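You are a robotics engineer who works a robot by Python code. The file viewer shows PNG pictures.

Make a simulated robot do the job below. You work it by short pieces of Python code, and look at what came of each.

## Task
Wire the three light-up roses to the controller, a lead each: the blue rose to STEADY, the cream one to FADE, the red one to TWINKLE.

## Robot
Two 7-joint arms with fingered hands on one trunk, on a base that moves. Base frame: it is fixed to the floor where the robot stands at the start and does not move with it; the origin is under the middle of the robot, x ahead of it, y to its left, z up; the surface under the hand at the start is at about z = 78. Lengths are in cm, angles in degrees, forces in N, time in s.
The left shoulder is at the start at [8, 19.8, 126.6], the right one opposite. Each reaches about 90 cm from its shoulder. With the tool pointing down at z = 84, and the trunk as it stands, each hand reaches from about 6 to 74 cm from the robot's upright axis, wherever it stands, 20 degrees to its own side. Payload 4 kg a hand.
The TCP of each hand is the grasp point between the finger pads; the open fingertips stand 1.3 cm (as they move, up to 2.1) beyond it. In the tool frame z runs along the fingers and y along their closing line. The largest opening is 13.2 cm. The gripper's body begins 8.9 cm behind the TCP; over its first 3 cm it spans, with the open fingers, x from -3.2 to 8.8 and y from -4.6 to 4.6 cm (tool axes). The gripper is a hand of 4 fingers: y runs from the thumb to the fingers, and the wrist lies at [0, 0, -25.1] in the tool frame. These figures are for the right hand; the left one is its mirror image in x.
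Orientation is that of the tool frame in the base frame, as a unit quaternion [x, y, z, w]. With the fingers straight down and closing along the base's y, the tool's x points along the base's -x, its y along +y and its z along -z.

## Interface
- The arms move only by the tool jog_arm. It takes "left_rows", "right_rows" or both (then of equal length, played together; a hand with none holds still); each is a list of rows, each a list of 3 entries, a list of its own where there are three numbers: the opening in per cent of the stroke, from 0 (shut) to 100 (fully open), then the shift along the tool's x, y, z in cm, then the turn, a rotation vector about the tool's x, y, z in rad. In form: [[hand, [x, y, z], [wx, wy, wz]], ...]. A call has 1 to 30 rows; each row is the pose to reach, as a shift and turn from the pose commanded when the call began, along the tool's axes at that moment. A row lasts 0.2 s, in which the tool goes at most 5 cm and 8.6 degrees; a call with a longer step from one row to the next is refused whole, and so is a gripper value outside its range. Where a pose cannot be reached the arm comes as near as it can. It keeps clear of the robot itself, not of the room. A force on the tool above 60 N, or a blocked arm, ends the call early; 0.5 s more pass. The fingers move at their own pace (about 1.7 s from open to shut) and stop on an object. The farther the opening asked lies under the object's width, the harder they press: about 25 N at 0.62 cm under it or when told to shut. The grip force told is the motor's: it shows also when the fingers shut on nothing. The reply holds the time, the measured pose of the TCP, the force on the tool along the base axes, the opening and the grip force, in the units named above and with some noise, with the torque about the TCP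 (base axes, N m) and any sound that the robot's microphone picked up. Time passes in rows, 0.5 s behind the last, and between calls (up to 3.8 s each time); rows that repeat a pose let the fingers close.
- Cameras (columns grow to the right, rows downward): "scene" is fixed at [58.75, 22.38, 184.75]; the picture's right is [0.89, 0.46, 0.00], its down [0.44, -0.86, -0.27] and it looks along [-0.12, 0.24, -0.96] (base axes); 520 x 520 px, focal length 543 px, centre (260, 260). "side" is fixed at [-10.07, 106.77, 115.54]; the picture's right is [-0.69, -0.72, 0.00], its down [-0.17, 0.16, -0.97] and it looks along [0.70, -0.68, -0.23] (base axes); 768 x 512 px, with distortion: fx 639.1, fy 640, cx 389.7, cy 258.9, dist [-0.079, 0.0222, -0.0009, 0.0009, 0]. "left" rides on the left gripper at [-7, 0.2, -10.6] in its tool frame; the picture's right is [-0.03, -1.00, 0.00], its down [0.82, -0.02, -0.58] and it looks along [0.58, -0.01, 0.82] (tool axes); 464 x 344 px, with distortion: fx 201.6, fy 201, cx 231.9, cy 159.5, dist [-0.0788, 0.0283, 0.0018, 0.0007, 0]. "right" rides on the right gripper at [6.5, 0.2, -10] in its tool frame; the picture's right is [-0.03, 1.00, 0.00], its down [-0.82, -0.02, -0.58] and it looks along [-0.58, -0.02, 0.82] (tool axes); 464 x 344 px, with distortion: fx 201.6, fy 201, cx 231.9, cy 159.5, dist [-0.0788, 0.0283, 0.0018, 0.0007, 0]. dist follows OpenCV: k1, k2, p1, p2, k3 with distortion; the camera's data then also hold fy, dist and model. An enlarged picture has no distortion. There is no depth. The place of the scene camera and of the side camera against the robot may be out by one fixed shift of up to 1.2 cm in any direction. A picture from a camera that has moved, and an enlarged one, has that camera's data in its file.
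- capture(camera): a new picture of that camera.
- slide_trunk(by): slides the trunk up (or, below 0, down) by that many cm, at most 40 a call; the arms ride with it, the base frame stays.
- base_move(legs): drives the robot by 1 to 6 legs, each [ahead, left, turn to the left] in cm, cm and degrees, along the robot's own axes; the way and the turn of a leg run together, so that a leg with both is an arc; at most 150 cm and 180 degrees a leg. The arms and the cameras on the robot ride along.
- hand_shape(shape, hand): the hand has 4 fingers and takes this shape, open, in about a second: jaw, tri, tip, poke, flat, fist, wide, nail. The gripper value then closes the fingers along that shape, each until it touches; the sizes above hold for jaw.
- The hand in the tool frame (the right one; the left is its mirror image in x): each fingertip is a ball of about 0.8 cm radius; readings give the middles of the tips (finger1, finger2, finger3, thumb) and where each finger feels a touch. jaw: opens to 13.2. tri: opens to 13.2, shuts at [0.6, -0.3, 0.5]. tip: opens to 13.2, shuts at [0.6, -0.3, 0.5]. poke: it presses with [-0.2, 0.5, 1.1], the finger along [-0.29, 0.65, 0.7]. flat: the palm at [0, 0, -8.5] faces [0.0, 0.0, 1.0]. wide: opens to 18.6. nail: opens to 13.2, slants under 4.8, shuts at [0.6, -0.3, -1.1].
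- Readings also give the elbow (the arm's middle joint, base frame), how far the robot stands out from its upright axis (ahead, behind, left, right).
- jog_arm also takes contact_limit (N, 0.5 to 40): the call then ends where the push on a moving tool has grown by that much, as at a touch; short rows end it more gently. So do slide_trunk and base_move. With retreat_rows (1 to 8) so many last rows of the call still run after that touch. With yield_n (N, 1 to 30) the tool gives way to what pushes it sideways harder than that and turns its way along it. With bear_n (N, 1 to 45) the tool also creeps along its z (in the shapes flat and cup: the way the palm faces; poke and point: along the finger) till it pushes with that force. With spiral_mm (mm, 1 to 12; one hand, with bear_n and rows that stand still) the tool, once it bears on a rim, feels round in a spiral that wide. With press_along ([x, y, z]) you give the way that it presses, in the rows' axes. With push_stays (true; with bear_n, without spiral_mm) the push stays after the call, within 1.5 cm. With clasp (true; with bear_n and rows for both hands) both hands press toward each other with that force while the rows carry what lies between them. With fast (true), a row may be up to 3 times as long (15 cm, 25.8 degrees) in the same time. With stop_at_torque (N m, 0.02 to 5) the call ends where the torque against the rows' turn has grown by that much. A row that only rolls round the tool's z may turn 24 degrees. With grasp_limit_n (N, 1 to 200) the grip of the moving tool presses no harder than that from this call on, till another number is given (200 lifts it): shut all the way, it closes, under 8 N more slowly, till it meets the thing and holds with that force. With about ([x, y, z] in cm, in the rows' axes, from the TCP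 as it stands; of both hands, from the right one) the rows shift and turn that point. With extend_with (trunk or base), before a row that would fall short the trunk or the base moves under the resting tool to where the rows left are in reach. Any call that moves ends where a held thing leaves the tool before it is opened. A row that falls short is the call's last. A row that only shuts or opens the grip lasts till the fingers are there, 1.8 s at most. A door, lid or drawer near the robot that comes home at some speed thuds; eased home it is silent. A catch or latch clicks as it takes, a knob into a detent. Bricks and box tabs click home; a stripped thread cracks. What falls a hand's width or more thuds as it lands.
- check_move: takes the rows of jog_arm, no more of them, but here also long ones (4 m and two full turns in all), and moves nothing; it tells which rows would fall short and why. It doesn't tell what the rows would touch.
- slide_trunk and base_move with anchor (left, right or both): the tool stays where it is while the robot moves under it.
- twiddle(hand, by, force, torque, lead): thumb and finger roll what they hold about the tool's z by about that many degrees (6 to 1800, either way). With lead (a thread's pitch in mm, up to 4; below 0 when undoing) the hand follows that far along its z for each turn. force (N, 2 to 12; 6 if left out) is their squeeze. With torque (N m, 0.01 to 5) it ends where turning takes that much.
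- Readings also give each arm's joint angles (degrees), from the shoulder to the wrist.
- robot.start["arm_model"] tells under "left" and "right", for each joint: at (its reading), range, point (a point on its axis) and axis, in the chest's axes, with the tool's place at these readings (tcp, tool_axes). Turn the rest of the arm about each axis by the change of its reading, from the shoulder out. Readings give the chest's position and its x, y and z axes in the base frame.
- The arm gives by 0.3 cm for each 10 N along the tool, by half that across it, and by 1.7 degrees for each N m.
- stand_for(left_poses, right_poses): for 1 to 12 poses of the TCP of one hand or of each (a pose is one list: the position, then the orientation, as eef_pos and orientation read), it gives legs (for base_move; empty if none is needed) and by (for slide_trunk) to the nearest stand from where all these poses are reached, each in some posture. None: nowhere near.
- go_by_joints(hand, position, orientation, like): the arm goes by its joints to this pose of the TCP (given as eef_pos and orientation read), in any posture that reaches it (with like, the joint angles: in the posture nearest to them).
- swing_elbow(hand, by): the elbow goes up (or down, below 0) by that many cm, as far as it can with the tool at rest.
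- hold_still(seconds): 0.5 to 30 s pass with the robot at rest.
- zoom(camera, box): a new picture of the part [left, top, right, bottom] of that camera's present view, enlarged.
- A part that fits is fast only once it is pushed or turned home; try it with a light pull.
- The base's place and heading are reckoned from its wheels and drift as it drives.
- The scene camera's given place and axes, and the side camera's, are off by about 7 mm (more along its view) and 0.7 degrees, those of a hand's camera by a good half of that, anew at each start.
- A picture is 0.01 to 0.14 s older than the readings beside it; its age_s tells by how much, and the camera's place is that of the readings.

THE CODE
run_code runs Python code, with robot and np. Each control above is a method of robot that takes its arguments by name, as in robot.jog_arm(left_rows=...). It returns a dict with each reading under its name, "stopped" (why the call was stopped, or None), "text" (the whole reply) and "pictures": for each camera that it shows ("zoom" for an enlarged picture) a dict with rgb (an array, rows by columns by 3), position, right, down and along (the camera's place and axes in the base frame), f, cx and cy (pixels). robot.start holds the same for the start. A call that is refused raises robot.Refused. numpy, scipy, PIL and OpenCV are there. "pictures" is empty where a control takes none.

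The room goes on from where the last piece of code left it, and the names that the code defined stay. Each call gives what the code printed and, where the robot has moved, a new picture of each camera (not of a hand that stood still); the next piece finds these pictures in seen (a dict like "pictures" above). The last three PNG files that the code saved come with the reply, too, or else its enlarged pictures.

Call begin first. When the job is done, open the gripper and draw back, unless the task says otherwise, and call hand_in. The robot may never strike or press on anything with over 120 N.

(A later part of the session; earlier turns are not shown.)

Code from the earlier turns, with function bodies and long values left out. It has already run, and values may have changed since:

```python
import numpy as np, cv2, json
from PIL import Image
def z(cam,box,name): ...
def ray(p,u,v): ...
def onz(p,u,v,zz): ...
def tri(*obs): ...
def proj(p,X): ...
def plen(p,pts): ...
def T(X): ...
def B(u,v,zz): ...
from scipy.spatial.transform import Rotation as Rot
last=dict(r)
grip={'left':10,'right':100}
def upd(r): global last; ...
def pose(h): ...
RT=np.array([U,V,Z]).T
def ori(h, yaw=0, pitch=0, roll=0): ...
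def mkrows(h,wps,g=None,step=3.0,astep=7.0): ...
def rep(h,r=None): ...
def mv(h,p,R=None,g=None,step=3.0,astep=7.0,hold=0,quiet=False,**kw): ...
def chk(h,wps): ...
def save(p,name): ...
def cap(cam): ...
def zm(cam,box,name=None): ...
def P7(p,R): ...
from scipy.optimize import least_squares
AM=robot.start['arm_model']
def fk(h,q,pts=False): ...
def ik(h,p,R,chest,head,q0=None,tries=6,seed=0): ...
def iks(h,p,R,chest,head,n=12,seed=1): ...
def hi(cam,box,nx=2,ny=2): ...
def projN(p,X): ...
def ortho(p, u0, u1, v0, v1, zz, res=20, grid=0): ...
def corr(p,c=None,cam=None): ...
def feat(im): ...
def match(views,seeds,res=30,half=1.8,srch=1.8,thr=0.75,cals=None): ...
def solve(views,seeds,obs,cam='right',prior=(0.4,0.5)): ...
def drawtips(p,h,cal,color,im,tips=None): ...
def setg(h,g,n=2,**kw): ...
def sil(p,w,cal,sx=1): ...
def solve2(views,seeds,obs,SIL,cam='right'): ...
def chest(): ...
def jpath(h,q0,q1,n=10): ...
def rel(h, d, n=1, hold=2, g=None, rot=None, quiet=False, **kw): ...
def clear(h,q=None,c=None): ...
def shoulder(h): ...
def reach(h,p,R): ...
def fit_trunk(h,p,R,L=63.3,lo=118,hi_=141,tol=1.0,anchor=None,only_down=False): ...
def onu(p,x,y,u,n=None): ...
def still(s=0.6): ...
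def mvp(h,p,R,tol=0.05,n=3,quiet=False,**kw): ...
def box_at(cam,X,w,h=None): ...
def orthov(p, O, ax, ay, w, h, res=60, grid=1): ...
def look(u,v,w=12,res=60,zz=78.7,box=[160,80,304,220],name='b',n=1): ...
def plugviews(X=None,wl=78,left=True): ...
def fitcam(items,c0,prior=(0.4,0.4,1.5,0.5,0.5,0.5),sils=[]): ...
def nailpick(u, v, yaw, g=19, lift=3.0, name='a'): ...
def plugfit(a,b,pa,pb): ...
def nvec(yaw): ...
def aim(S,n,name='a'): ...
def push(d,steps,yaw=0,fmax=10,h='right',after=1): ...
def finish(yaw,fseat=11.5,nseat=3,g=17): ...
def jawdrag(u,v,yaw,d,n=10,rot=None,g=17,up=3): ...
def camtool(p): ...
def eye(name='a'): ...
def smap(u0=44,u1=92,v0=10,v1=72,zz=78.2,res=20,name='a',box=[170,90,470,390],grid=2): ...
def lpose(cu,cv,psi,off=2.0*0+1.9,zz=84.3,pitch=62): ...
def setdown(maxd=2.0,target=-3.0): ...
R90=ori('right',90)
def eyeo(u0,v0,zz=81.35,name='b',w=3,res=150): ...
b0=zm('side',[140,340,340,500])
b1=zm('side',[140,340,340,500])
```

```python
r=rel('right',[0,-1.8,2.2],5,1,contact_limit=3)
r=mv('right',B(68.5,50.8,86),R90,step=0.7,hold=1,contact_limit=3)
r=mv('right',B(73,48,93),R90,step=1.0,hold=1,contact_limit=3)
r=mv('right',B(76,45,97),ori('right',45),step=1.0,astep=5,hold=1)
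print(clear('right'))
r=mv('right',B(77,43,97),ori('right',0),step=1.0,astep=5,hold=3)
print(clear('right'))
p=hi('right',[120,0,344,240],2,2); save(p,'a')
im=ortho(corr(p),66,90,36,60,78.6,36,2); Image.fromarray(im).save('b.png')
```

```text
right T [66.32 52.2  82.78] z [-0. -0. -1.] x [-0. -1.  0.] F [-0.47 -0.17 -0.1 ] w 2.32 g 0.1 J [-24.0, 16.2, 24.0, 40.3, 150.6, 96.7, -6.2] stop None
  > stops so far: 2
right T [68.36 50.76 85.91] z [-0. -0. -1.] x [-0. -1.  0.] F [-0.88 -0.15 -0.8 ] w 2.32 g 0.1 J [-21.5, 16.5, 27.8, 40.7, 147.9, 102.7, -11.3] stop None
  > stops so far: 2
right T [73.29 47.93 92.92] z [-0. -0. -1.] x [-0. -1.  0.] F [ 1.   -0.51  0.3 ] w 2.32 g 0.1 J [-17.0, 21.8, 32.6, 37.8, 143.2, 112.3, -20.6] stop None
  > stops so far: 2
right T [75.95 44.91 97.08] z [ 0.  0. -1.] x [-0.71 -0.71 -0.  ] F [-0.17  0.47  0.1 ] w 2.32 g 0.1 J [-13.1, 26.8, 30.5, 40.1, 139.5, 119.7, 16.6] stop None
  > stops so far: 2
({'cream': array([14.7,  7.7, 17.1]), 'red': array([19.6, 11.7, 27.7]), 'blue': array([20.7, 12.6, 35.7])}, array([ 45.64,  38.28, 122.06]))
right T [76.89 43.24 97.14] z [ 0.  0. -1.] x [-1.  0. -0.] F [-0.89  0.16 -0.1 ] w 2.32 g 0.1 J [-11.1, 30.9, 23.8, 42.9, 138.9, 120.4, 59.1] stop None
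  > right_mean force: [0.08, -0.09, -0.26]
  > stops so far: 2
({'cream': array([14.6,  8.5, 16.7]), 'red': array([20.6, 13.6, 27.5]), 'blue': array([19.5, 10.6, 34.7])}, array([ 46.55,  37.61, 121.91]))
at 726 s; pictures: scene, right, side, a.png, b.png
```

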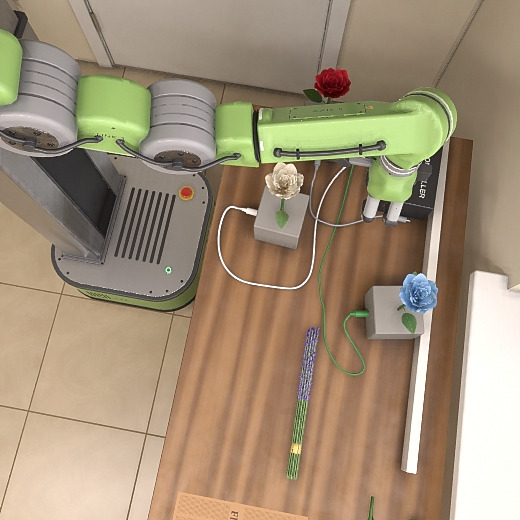

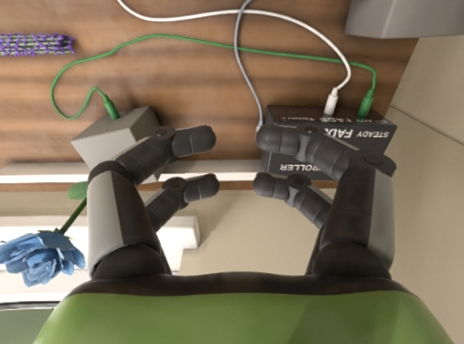

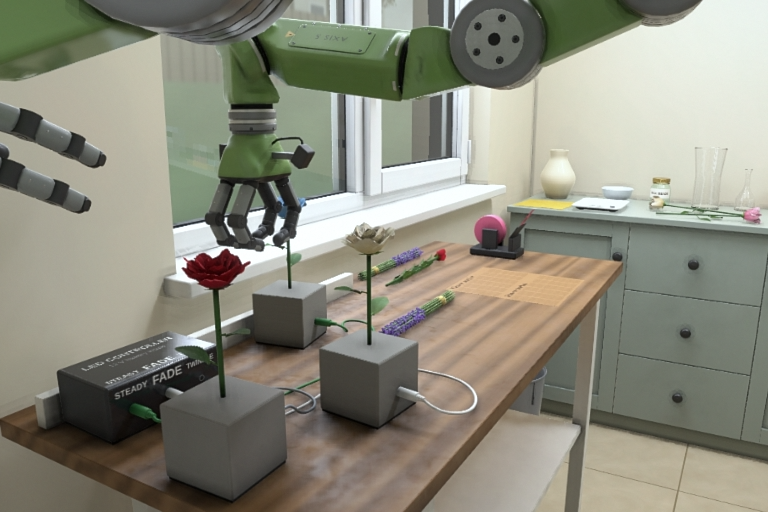

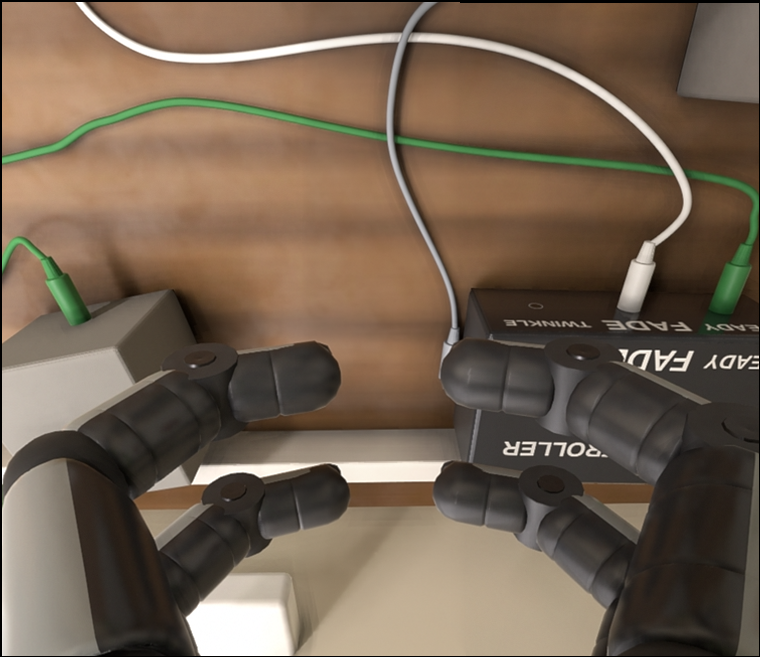

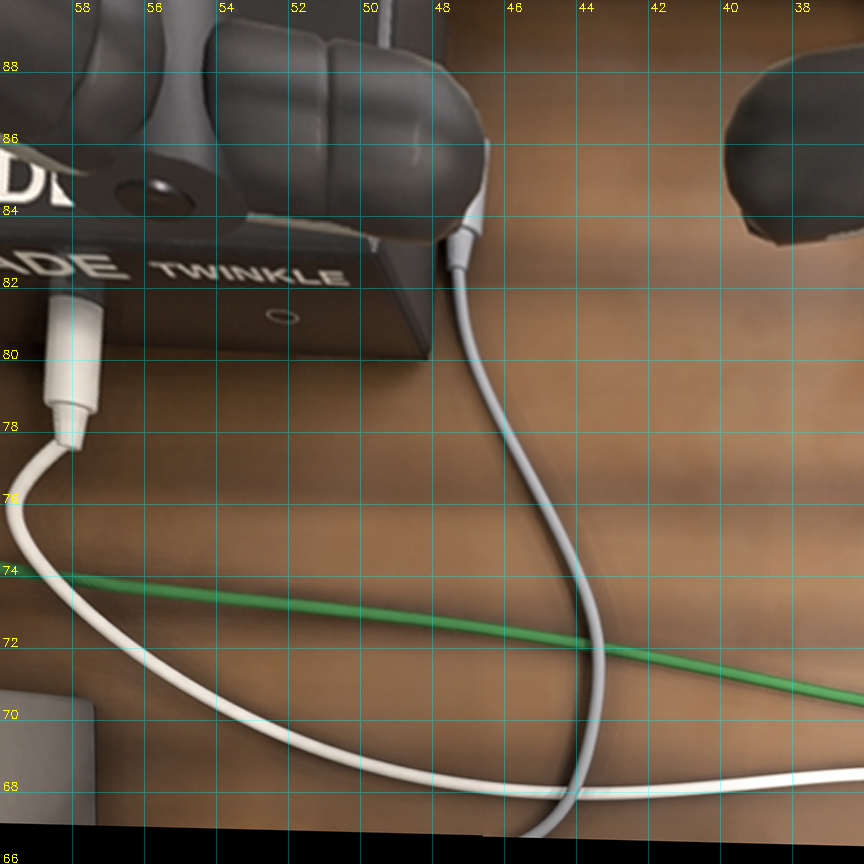

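```python
for d in (-6,-6):
    r=upd(robot.slide_trunk(by=d,anchor='right')); print(r['stopped'],chest()[0],T(pose('right')[0]),T(pose('left')[0]))
r=upd(robot.hand_shape(shape='jaw',hand='right')); grip['right']=100
setg('right',17,2)
Rg=ori('right',24)
r=mv('right',B(76.6,45.2,88),Rg,step=1.2,hold=2)
print(clear('right'), np.linalg.norm(reach('right',B(76.6,45.2,79.3),Rg)))
p=look(77,45,14,50,78.3,[140,40,324,220],'b',2); save(p,'a')
```

```text
None [ -0.98  55.28 137.71] [76.87 43.05 97.04] [ 72.43  75.8  104.13]
None [ -1.12  55.36 132.18] [76.84 43.11 97.05] [72.43 75.92 98.25]
right T [76.76 45.33 87.97] z [ 0.01  0.   -1.  ] x [-0.91 -0.4  -0.01] F [ 0.04 -0.22 -0.4 ] w 2.31 g 0.0 J [-13.2, 29.5, 29.9, 39.6, 138.1, 121.9, 36.6] stop None
  > right_mean force: [0.39, 0.11, -0.29]
  > stops so far: 2
({'cream': array([5.2, 7.2, 8.8]), 'red': array([12.7, 10.8, 22.1]), 'blue': array([14.5, 11.8, 31.3])}, array([ 46.26,  38.63, 112.23])) 62.22835251236338
at 735 s; pictures: scene, right, left, side, b.png, a.png
```

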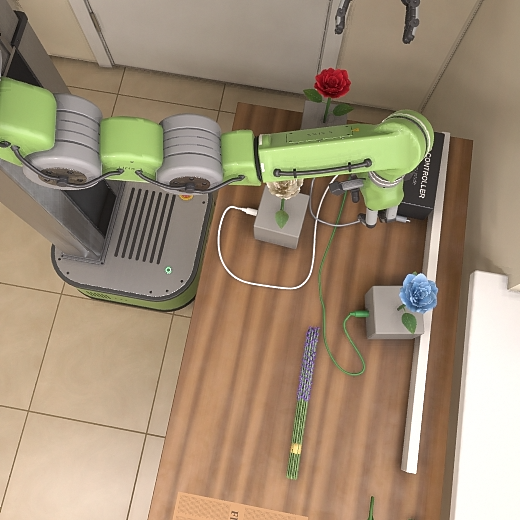

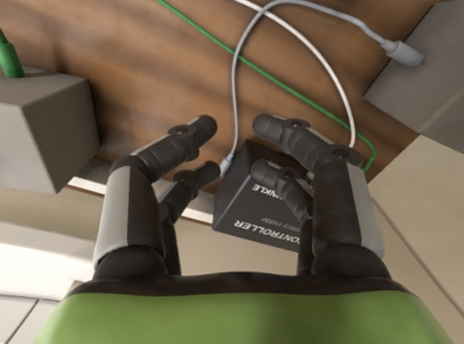

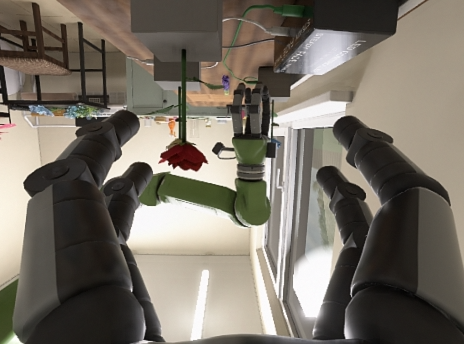

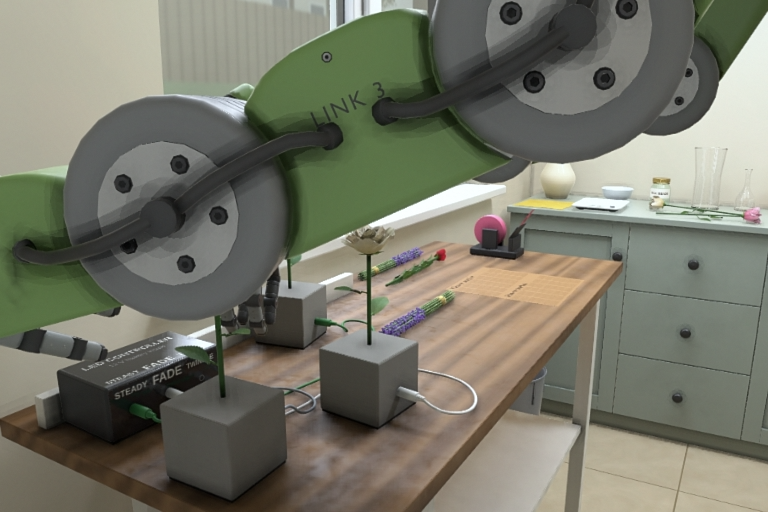

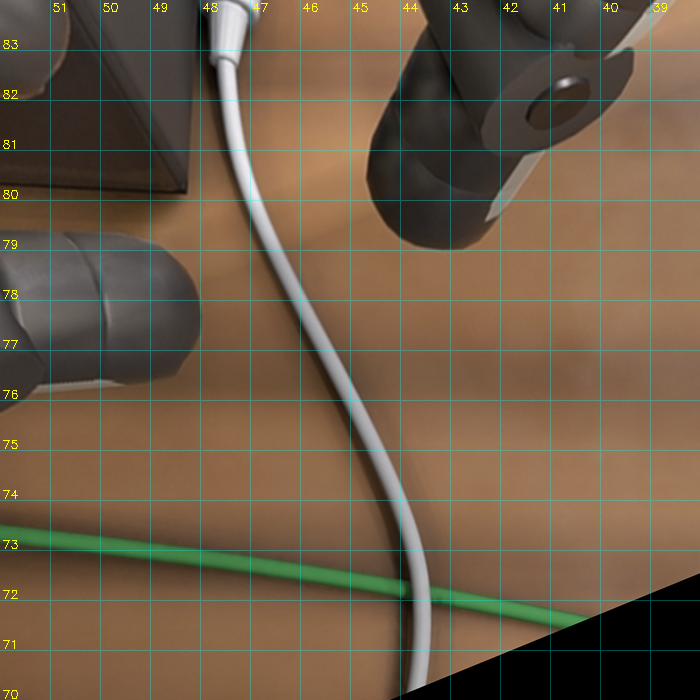

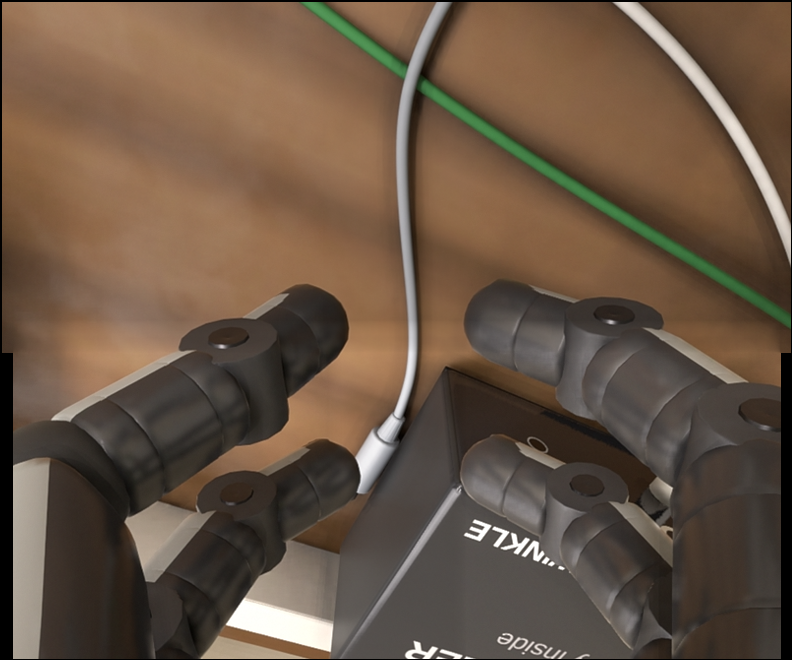

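```python
r=upd(robot.slide_trunk(by=2,anchor='right')); print(chest()[0])
Rg=ori('right',26)
r=mv('right',B(76.7,45.35,83),Rg,step=0.8,hold=1,contact_limit=3); print(clear('right')[0])
r=mvp('right',B(76.7,45.35,80.2),Rg,n=2,contact_limit=3); print(clear('right')[0], np.linalg.norm(reach('right',B(76.7,45.35,79.3),Rg)))
save(hi('right',[170,90,304,220],1,1),'a')
save(hi('left',[120,40,320,240],1,1),'b')
```

```text
[ -0.93  55.25 134.11]
right T [76.54 45.29 83.28] z [-0.01  0.01 -1.  ] x [-0.9  -0.44  0.  ] F [ 0.01 -0.32  0.  ] w 2.31 g 0.0 J [-13.1, 34.1, 19.1, 35.1, 146.3, 107.1, 42.0] stop None
  > stops so far: 2
{'cream': array([2.9, 7.3, 9. ]), 'red': array([10.8, 11. , 22.2]), 'blue': array([11.7, 11.6, 31. ])}
right T [76.69 45.4  80.13] z [-0.  0. -1.] x [-0.9  -0.43  0.  ] F [ 0.34  0.11 -0.4 ] w 2.31 g 0.1 J [-13.3, 38.4, 12.1, 31.9, 150.1, 98.6, 46.5] stop None
  > right_mean force: [0.3, 0.43, -0.2]
  > stops so far: 2
{'cream': array([1. , 7.4, 8.6]), 'red': array([ 9.5, 10.9, 21.6]), 'blue': array([10.8, 11.7, 30.5])} 63.08452323752296
at 743 s; pictures: scene, right, left, side, a.png, b.png
```

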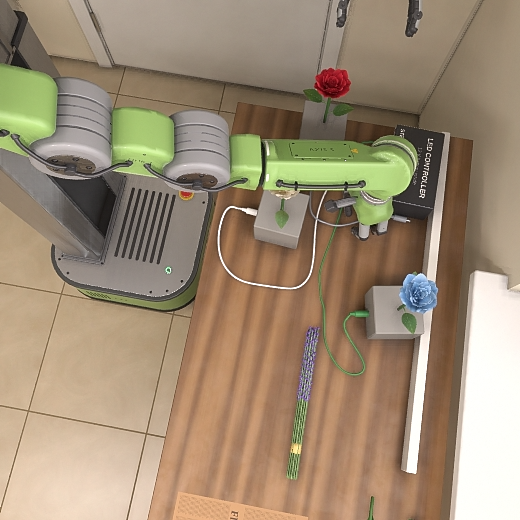

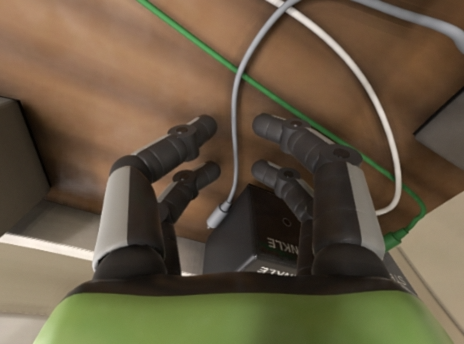

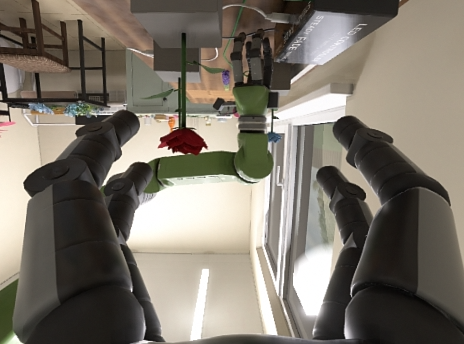

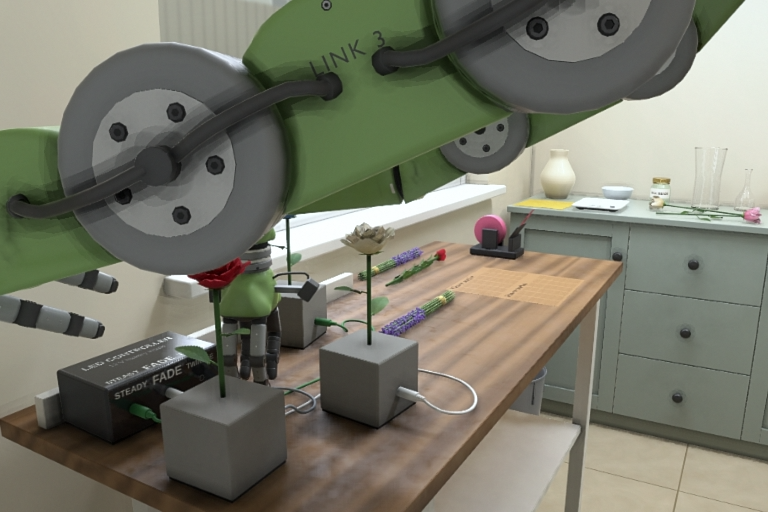

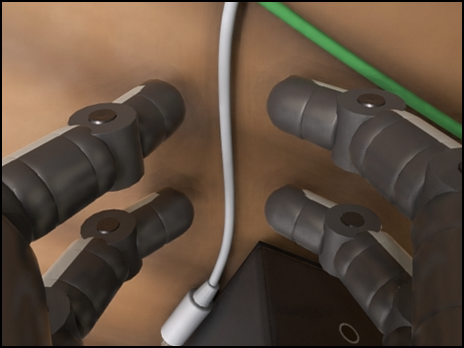

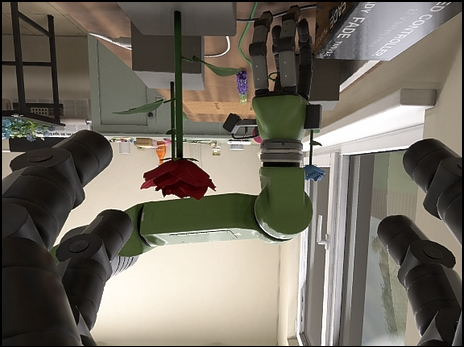

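```python
r=rel('right',[0,0,-1.0],10,2,contact_limit=2.5)
r=setg('right',0,4,grasp_limit_n=12); rep('right',r)
r=rel('right',[0,0,0.12],1,1,quiet=True)
save(hi('right',[170,90,304,220],1,1),'a')
r=rel('right',[-2.8,-6.3,0],16,2,rot=[0,0,-12],contact_limit=4)
print(clear('right')[0])
save(hi('right',[150,40,324,240],1,1),'b')
```

```text
right T [76.57 45.49 79.4 ] z [-0.  0. -1.] x [-0.9  -0.43  0.  ] F [-0.4 -0.3  0. ] w 2.32 g 0.2 J [-13.4, 40.0, 10.1, 30.6, 151.0, 96.5, 47.6] stop stopped in row 8 (right hand): the force on the tool changed by as much as was asked; the commanded pose now lies on the row's line, as far along as the tool got
  > right_touch: [[1.88, 1.79, 1.46], -, -, -]
  > stops so far: 2
  > stopped in row 8 (right hand): the force on the tool changed by as much as was asked; the commanded pose now lies on the row's line, as far along as the tool got
right T [76.55 45.5  79.45] z [-0.  0. -1.] x [-0.9  -0.43  0.  ] F [-0.65 -0.43  2.6 ] w 0.01 g 11.7 J [-13.4, 40.0, 10.1, 30.6, 151.0, 96.5, 47.6] stop None
  > right_mean force: [-0.24, 0.04, 1.96]
  > stops so far: 2
right T [73.84 39.35 79.65] z [-0. -0. -1.] x [-0.97 -0.24  0.  ] F [ 0.07 -0.12  0.7 ] w 0.01 g 12.5 J [-7.5, 24.0, 21.0, 43.2, 146.1, 106.8, 48.9] stop None
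  > right_mean force: [0.43, 0.34, 0.18]
  > stops so far: 2
{'cream': array([-0.8,  4.6,  9.9]), 'red': array([13.7, 15.2, 25. ]), 'blue': array([ 7.2,  8.1, 32.4])}
at 751 s; pictures: scene, right, side, a.png, b.png
```

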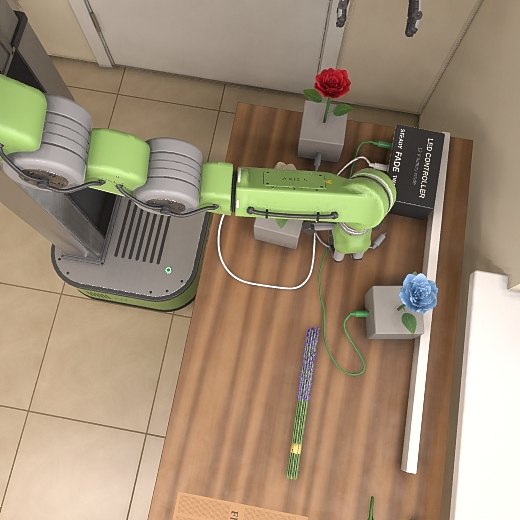

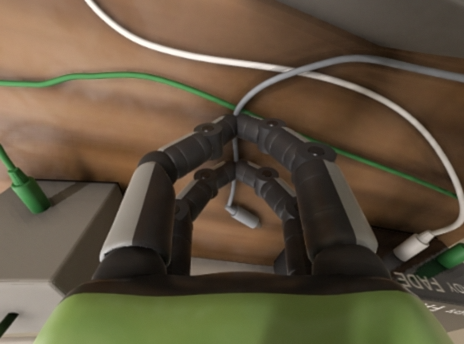

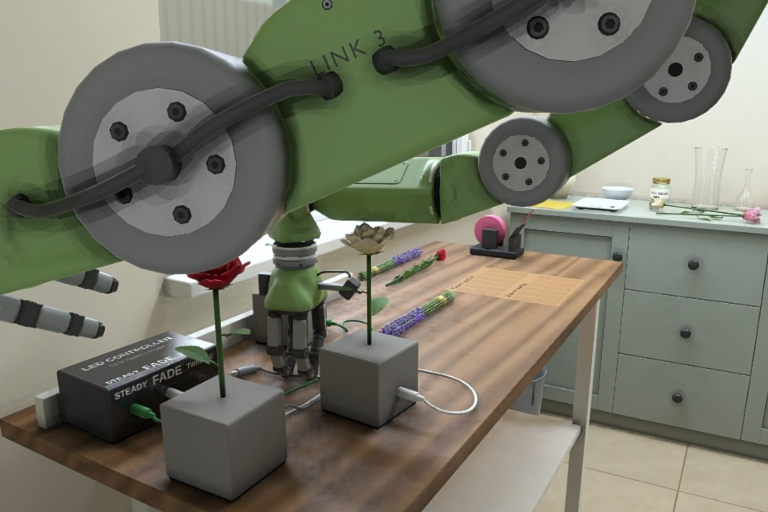

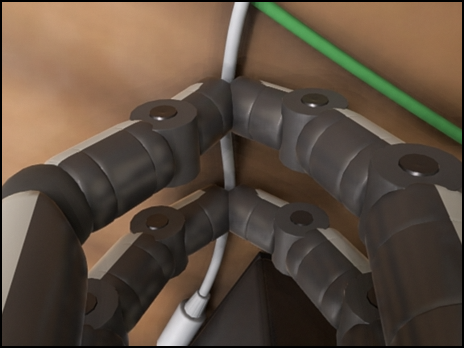

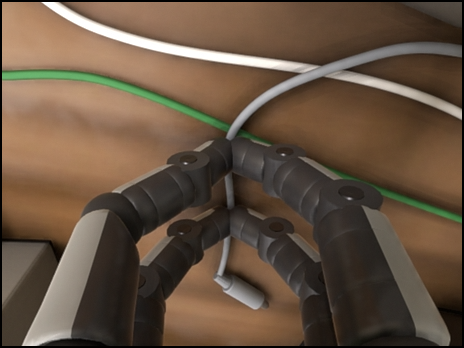

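```python
save(zm('side',[300,130,480,280]),'a')
r=setg('right',17,3)
r=rel('right',[1.5,0.3,5],6,2)
p=look(79,41,14,50,78.55,[170,100,310,250],'b',2)
```

```text
right T [75.29 39.56 84.74] z [-0. -0. -1.] x [-0.97 -0.24  0.  ] F [-0.02 -0.41  0.3 ] w 2.14 g 0.2 J [-7.6, 25.1, 26.2, 43.3, 141.4, 115.9, 44.2] stop None
  > right_mean force: [-0.08, -0.04, -0.47]
  > stops so far: 2
at 754 s; pictures: scene, right, side, a.png, b.png
```

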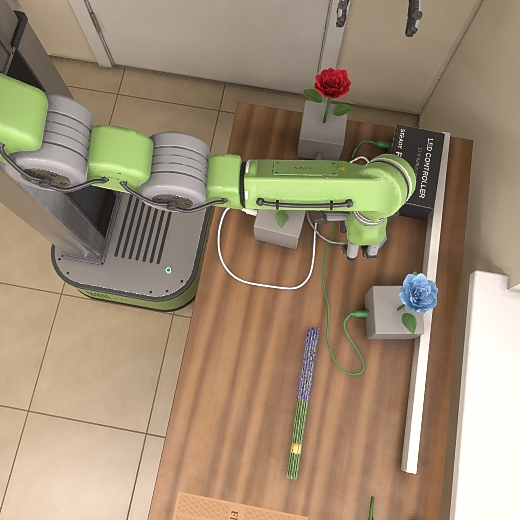

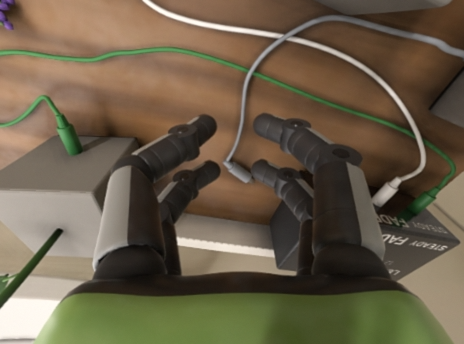

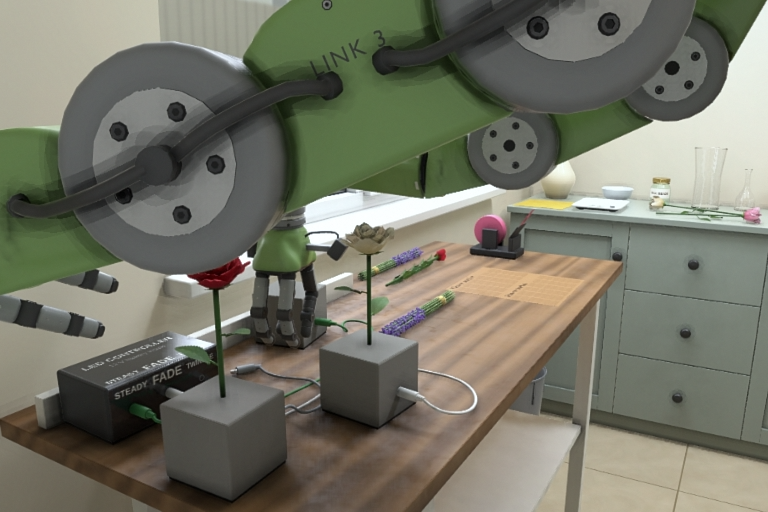

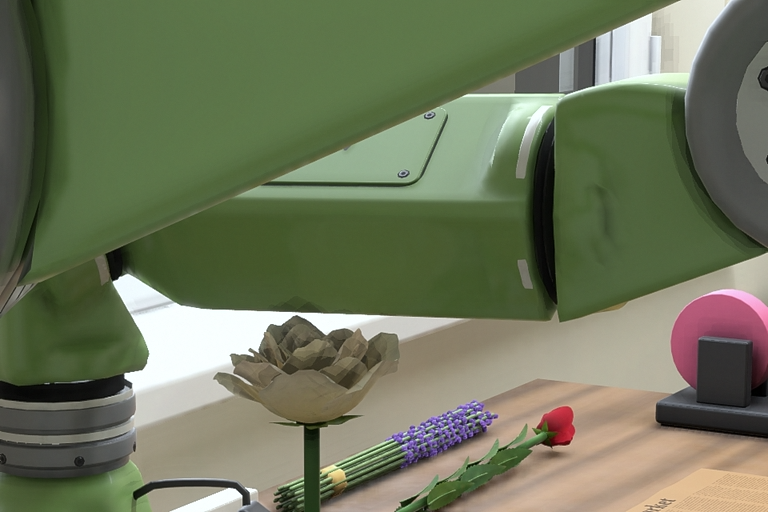

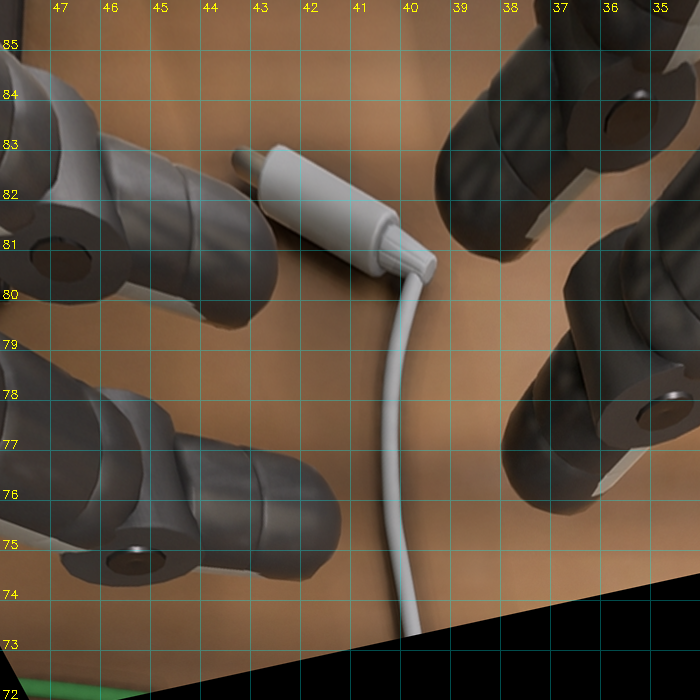

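```python
print(AM['right']['range']); print([l for l in last['text'].split('\n') if 'stands out' in l or 'robot x' in l or 'trunk' in l])
q0=np.array(last['right_joint angles']); c0,hd=chest()
def fam(p,R,c,q0,hd=hd):
    e,q=ik('right',p,R,c,hd,q0,tries=1)
    cl,el=clear('right',q,c)
    return e,q,cl,el
for nm,p,R in (('pick',B(80.7,39.6,77.7),ori('right',58)),('ins',B(76.8,51.7,80.5),ori('right',-3))):
    for du,dv in ((0,0),(0,-8),(0,-14),(0,10),(0,16),(4,0),(4,16),(4,-8)):
        sh=T(shoulder('right'))+np.array([du,dv,0]); w=T(p); hz=np.hypot(*(w[:2]-sh[:2]))
        zc=min(143,w[2]+25.1+np.sqrt(63.3**2-hz**2))
        c=c0+RT@np.array([du,dv,0]); c[2]=zc
        e,q,cl,el=fam(p,R,c,q0)
        print(nm,du,dv,'chest',round(zc,1),'e',round(e,2),np.round(q),cl['cream'],cl['red'],cl['blue'],el)
```

```text
[[-107.0, 107.0], [-66.0, 124.0], [-26.0, 95.0], [2.0, 147.0], [-164.0, 164.0], [-164.0, 164.0], [-172.0, 172.0]]
['trunk travel left (down, up): [-75.1, 8.9]', 'robot x, y, heading: [-1.53, 55.13, 16.0]', 'stands out: [66.9, 27.5, 51.6, 27.5]']
pick 0 0 chest 126.5 e 0.0 [ -7.  48.  10.  26. 149. 101.   7.] [-0.6 11.4  4.5] [14.1 17.9 20.4] [ 3.6  4.9 25.6] [ 50.91  36.29 109.6 ]
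pick 0 -8 chest 122.7 e 0.0 [-15.  52.  11.  25. 146. 106.  12.] [-0.5 11.4  5. ] [15.2 17.9 23.2] [ 3.6  4.9 24. ] [ 51.27  32.29 107.77]
pick 0 -14 chest 116.4 e 0.0 [-20.  57.  12.  23. 143. 113.  14.] [-0.4 11.4  5.4] [15.8 17.9 25. ] [ 3.6  4.9 22.6] [ 51.78  29.44 104.96]
pick 0 10 chest 127.2 e 0.0 [  3.  47.  10.  25. 149. 100.  -2.] [-0.9 11.4  3.8] [12.  17.9 16.6] [ 3.6  4.9 27.4] [ 50.87  41.4  109.98]
pick 0 16 chest 125.5 e 0.0 [  9.  49.  11.  24. 148. 102.  -9.] [-1.3 11.4  3.3] [10.4 17.9 14. ] [ 3.6  4.9 28.4] [ 51.05  44.44 109.29]
pick 4 0 chest 134.6 e 0.0 [ -7.  40.   8.  28. 153.  91.  12.] [ 1.4 11.4  7.1] [14.5 17.9 21.4] [ 3.6  4.9 25.8] [ 52.06  36.18 113.44]
pick 4 16 chest 133.9 e 0.0 [  9.  41.   9.  27. 152.  92.  -5.] [ 0.8 11.4  6.2] [11.1 17.9 15.1] [ 3.6  4.9 28.6] [ 52.2   44.6  113.19]
pick 4 -8 chest 131.9 e 0.0 [-16.  43.   8.  28. 151.  95.  18.] [ 1.6 11.4  7.5] [15.5 17.9 24.2] [ 3.6  4.9 24.1] [ 52.38  32.05 112.05]
ins 0 0 chest 132.0 e 0.0 [-20.  46.   6.  30. 149.  99.  81.] [1.9 9.9 7.7] [ 4.7  6.1 18.8] [16.6 17.6 30.6] [ 48.61  42.07 113.18]
ins 0 -8 chest 124.0 e 0.0 [-27.  54.   7.  29. 145. 110.  84.] [-0.1  9.9  4.6] [ 4.9  6.1 19.5] [16.4 17.6 27.5] [ 49.38  38.3  109.23]
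code117:10: RuntimeWarning: invalid value encountered in sqrt
  zc=min(143,w[2]+25.1+np.sqrt(63.3**2-hz**2))
ins 0 -14 chest 143 e 6.34 [-32.  57. -12.  19. 164.  60. 108.] [ 2.2  1.9 19.6] [ 6.8  5.7 31.4] [16.6 16.9 35. ] [ 46.8   33.73 124.45]
ins 0 10 chest 136.8 e 0.0 [-10.  42.   6.  30. 152.  93.  74.] [ 3.5  9.9 10.5] [ 4.2  6.1 17.4] [16.6 17.6 34. ] [ 48.08  47.17 115.57]
ins 0 16 chest 137.8 e 0.0 [ -3.  41.   6.  30. 153.  92.  68.] [ 4.3  9.9 11.9] [ 3.9  6.1 16.3] [16.6 17.6 35.8] [ 47.95  50.33 116.14]
ins 4 0 chest 139.0 e 0.0 [-21.  39.   5.  31. 153.  90.  87.] [ 3.4  9.9 10.2] [ 5.1  6.1 20.1] [16.6 17.6 30.7] [ 49.89  41.78 116.68]
ins 4 16 chest 143 e 0.0 [ -4.  32.   7.  34. 155.  87.  71.] [ 5.   9.9 13.1] [ 4.2  6.1 17.2] [16.6 17.6 35.9] [ 48.74  50.27 118.07]
ins 4 -8 chest 133.1 e 0.0 [-29.  45.   6.  30. 150.  98.  91.] [1.9 9.9 7.6] [ 5.2  6.1 20.9] [16.4 17.6 27.7] [ 50.56  37.86 113.66]
at 754 s; pictures: none, as the robot has not moved
```

```python
def ikfix(h,p,R,c,hd,q0,j3):
    C=Rot.from_euler('z',hd,degrees=True).as_matrix(); pc=C.T@(np.array(p)-c); Mc=C.T@R.as_matrix()
    lo,hi_=np.array(AM[h]['range']).T
    def f(q):
        X,M=fk(h,q); return np.r_[X-pc,20*Rot.from_matrix(Mc.T@M).as_rotvec(),(q[2]-j3)]
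    o=least_squares(f,np.clip(q0,lo+1,hi_-1),bounds=(lo,hi_),max_nfev=100); return np.linalg.norm(o.fun),o.x
c=c0.copy(); c[2]=126.5
q=np.array([-7,48,10,26,149,101,7.])
for j3 in (-20,-10,0,10,20,30,45,60,75,90):
    e,q_=ikfix('right',B(80.7,39.6,77.7),ori('right',58),c,hd,q,j3); cl,el=clear('right',q_,c); print(j3,round(e,2),np.round(q_),cl['cream'],cl['blue'],el)
    if j3>=10: q=q_
s=hi('scene',[40,60,280,330],1,1); save(s,'a')
S=corr(s)
```

```text
-20 0.0 [ -7.  61. -20.  46. 147. 105.   5.] [-1.5 11.4  3.6] [ 3.6  4.9 25.5] [ 50.59  36.26 107.99]
-10 0.0 [ -7.  55. -10.  42. 146. 106.   5.] [-1.6 11.4  3.5] [ 3.6  4.9 25.5] [ 50.56  36.25 107.8 ]
0 0.0 [ -7.  51.   0.  35. 147. 105.   5.] [-1.3 11.4  3.7] [ 3.6  4.9 25.5] [ 50.64  36.26 108.26]
10 0.0 [ -7.  48.  10.  26. 148. 101.   7.] [-0.7 11.4  4.4] [ 3.6  4.9 25.6] [ 50.89  36.29 109.51]
20 0.0 [ -7.  48.  20.  10. 152.  93.  10.] [ 1.  11.4  6.5] [ 3.6  4.9 25.8] [ 51.76  36.38 112.64]
30 0.57 [ -7.  44.  30.   2. 153.  90.  12.] [ 1.2 10.6  7.6] [ 3.8  5.  26.7] [ 51.15  36.31 113.56]
45 1.96 [ -7.  33.  45.   2. 153.  90.  12.] [0.1 8.6 8. ] [ 4.5  5.4 28.6] [ 48.51  36.02 112.32]
60 3.86 [ -7.  20.  59.   2. 154.  88.  13.] [-0.8  6.   9.6] [ 5.9  6.1 31.2] [ 45.31  35.66 111.43]
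75 6.22 [ -7.   8.  74.   2. 155.  85.  14.] [-1.4  3.  12.3] [ 8.   7.1 34.4] [ 41.66  35.26 110.99]
90 9.01 [ -7.  -6.  88.   2. 157.  79.  16.] [-1.8 -0.1 15.7] [10.9  8.7 38.2] [ 37.7   34.82 111.13]
at 754 s; pictures: a.png
```

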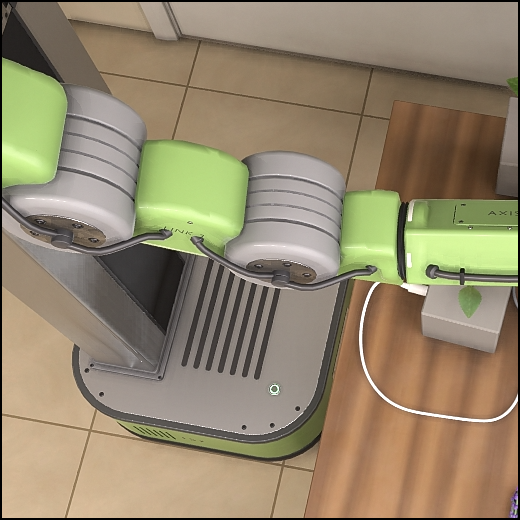

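```python
r=rel('right',[-1.5,0,7],6,1)
r=upd(robot.base_move(legs=[[3.8,0,0]])); print(r['stopped'],[l for l in r['text'].split('\n') if 'robot x' in l or 'heard' in l],T(pose('right')[0]),T(pose('left')[0]),T(shoulder('right')))
r=mv('right',B(79.5,39.5,94),ori('right',58),step=1.0,astep=5,hold=2); print(clear('right')[0])
r=upd(robot.hand_shape(shape='nail',hand='right')); grip['right']=100
setg('right',17,2)
r=mv('right',B(80,38.8,85),ori('right',58),step=1.0,astep=5,hold=2); print(clear('right')[0])
save(zm('side',[215,340,335,420]),'a')
p=look(81,41,12,60,78.55,[170,80,310,220],'b',2)
c=hi('left',box_at('left',B(81,41,79),70),1,1); save(c,'c')
```

```text
right T [73.67 39.57 91.62] z [-0. -0. -1.] x [-0.97 -0.24  0.  ] F [ 0.17  0.57 -0.6 ] w 2.14 g 0.0 J [-7.7, 17.5, 40.4, 47.5, 130.9, 133.2, 33.9] stop None
  > stops so far: 2
None ['robot x, y, heading: [2.77, 56.23, 15.8]'] [77.91 39.41 91.54] [76.56 75.69 99.92] [ 26.56  32.95 134.1 ]
right T [79.19 39.59 94.06] z [ 0.  0. -1.] x [-0.53 -0.85 -0.  ] F [-0.19  0.06  0.1 ] w 2.14 g 0.2 J [-7.6, 20.4, 46.2, 38.3, 131.7, 132.1, -9.7] stop None
  > right_mean force: [0.27, -0.35, 0.07]
  > stops so far: 2
{'cream': array([ 9.1, 10. , 10.1]), 'red': array([19.9, 17.5, 24. ]), 'blue': array([14.7,  5.5, 29.2])}
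right T [79.79 38.84 84.93] z [ 0.  0. -1.] x [-0.53 -0.85 -0.  ] F [ 0.85  0.06 -0.1 ] w 2.22 g 0.0 J [-6.6, 25.5, 29.4, 38.1, 142.9, 113.3, 0.6] stop None
  > right_mean force: [0.32, 0.36, -0.07]
  > stops so far: 2
{'cream': array([ 4.2, 10.6,  7.9]), 'red': array([16.8, 18.4, 23. ]), 'blue': array([ 6.6,  4.2, 27.8])}
at 766 s; pictures: scene, right, left, side, a.png, b.png, c.png
```

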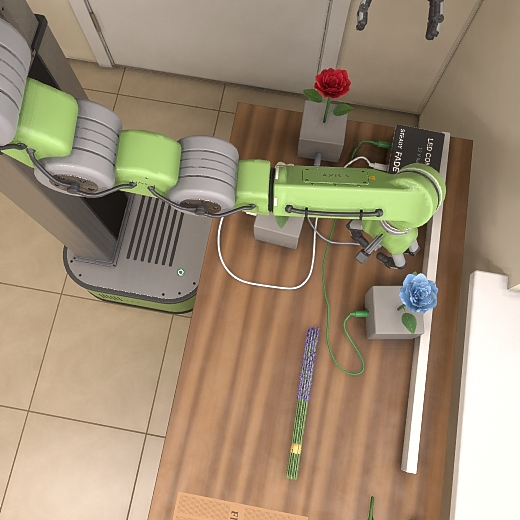

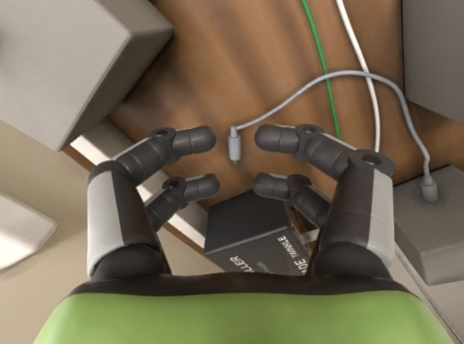

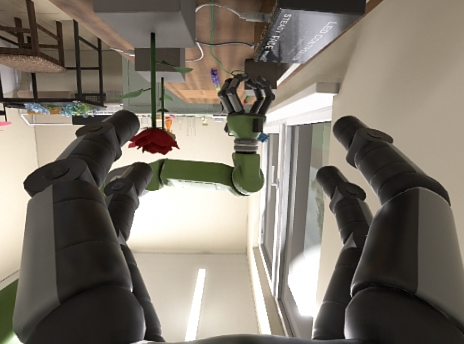

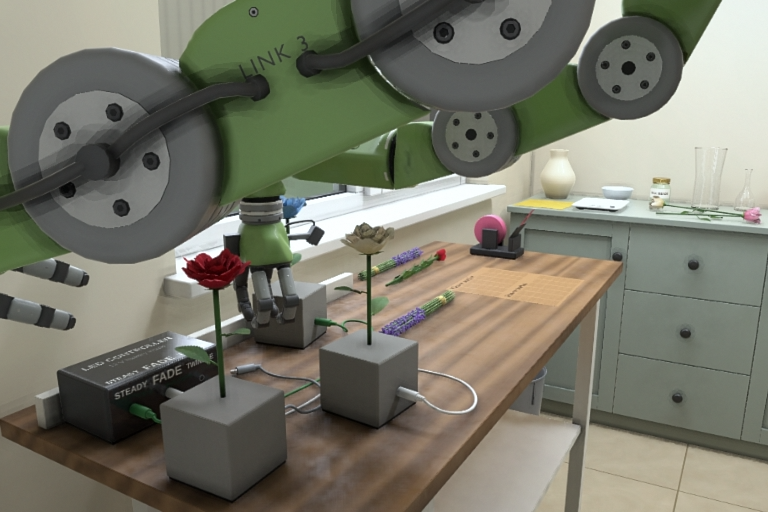

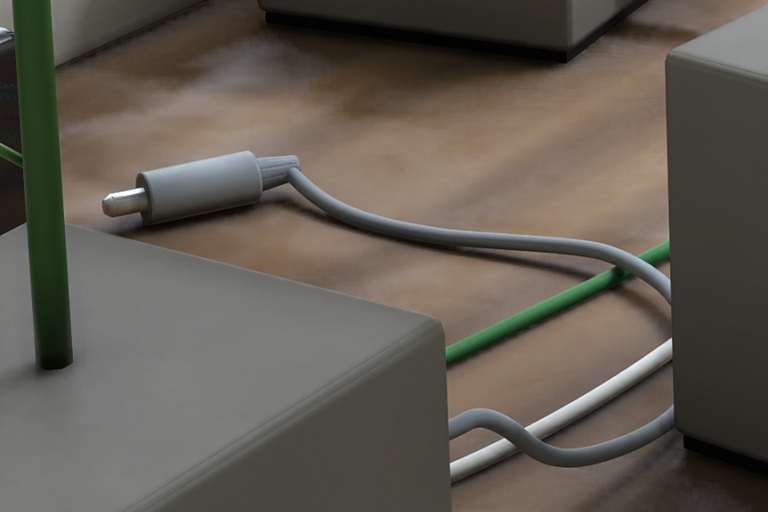

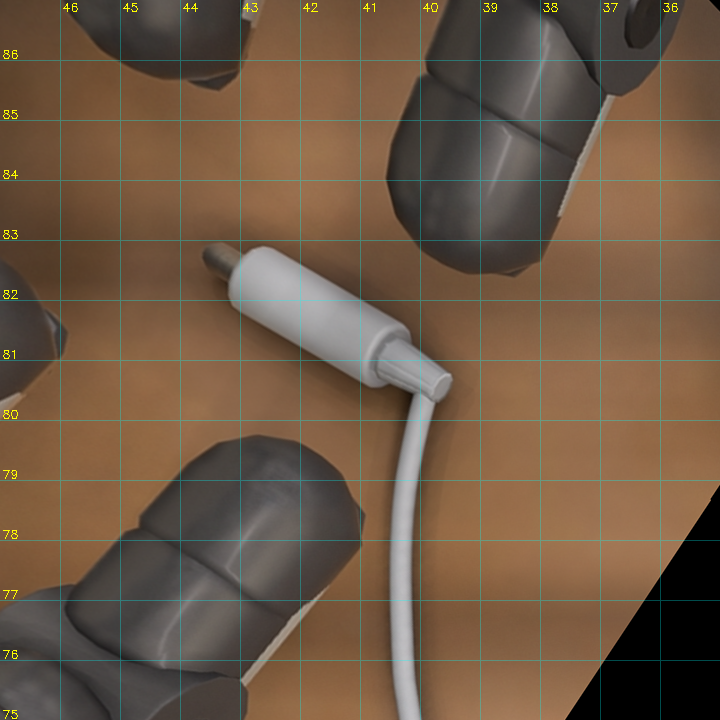

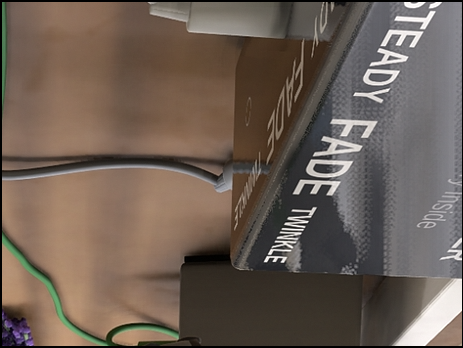

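```python
Rg=ori('right',60)
r=mvp('right',B(80.6,39.8,80.3),Rg,n=2,contact_limit=3); print(clear('right'))
r=upd(robot.swing_elbow(hand='right',by=2.5)); rep('right',r); print(clear('right'))
save(zm('side',[300,130,480,280]),'a')
p=look(81,41,8,90,78.55,[190,110,284,220],'b',1)
```

```text
right T [80.7  39.98 80.36] z [ 0. -0. -1.] x [-0.5  -0.87  0.  ] F [ 0.2  -0.37  0.2 ] w 2.22 g 0.1 J [-7.8, 34.5, 17.0, 31.9, 149.0, 100.2, 6.1] stop None
  > right_mean force: [0.33, 0.56, 0.0]
  > stops so far: 2
({'cream': array([ 2.2, 11.4,  7. ]), 'red': array([14.9, 17.9, 21.7]), 'blue': array([ 4.6,  5. , 26.5])}, array([ 50.99,  36.09, 112.73]))
right T [80.59 39.84 80.1 ] z [-0. -0. -1.] x [-0.5  -0.87  0.  ] F [-0.04 -0.82  0.2 ] w 2.22 g 0.0 J [-7.8, 35.1, 21.4, 21.8, 151.9, 93.6, 9.0] stop None
  > stops so far: 2
({'cream': array([ 3.4, 11.3,  8.9]), 'red': array([15.2, 17.9, 22.5]), 'blue': array([ 4.5,  5. , 26.9])}, array([ 51.69,  36.16, 115.29]))
at 771 s; pictures: scene, right, side, a.png, b.png
```

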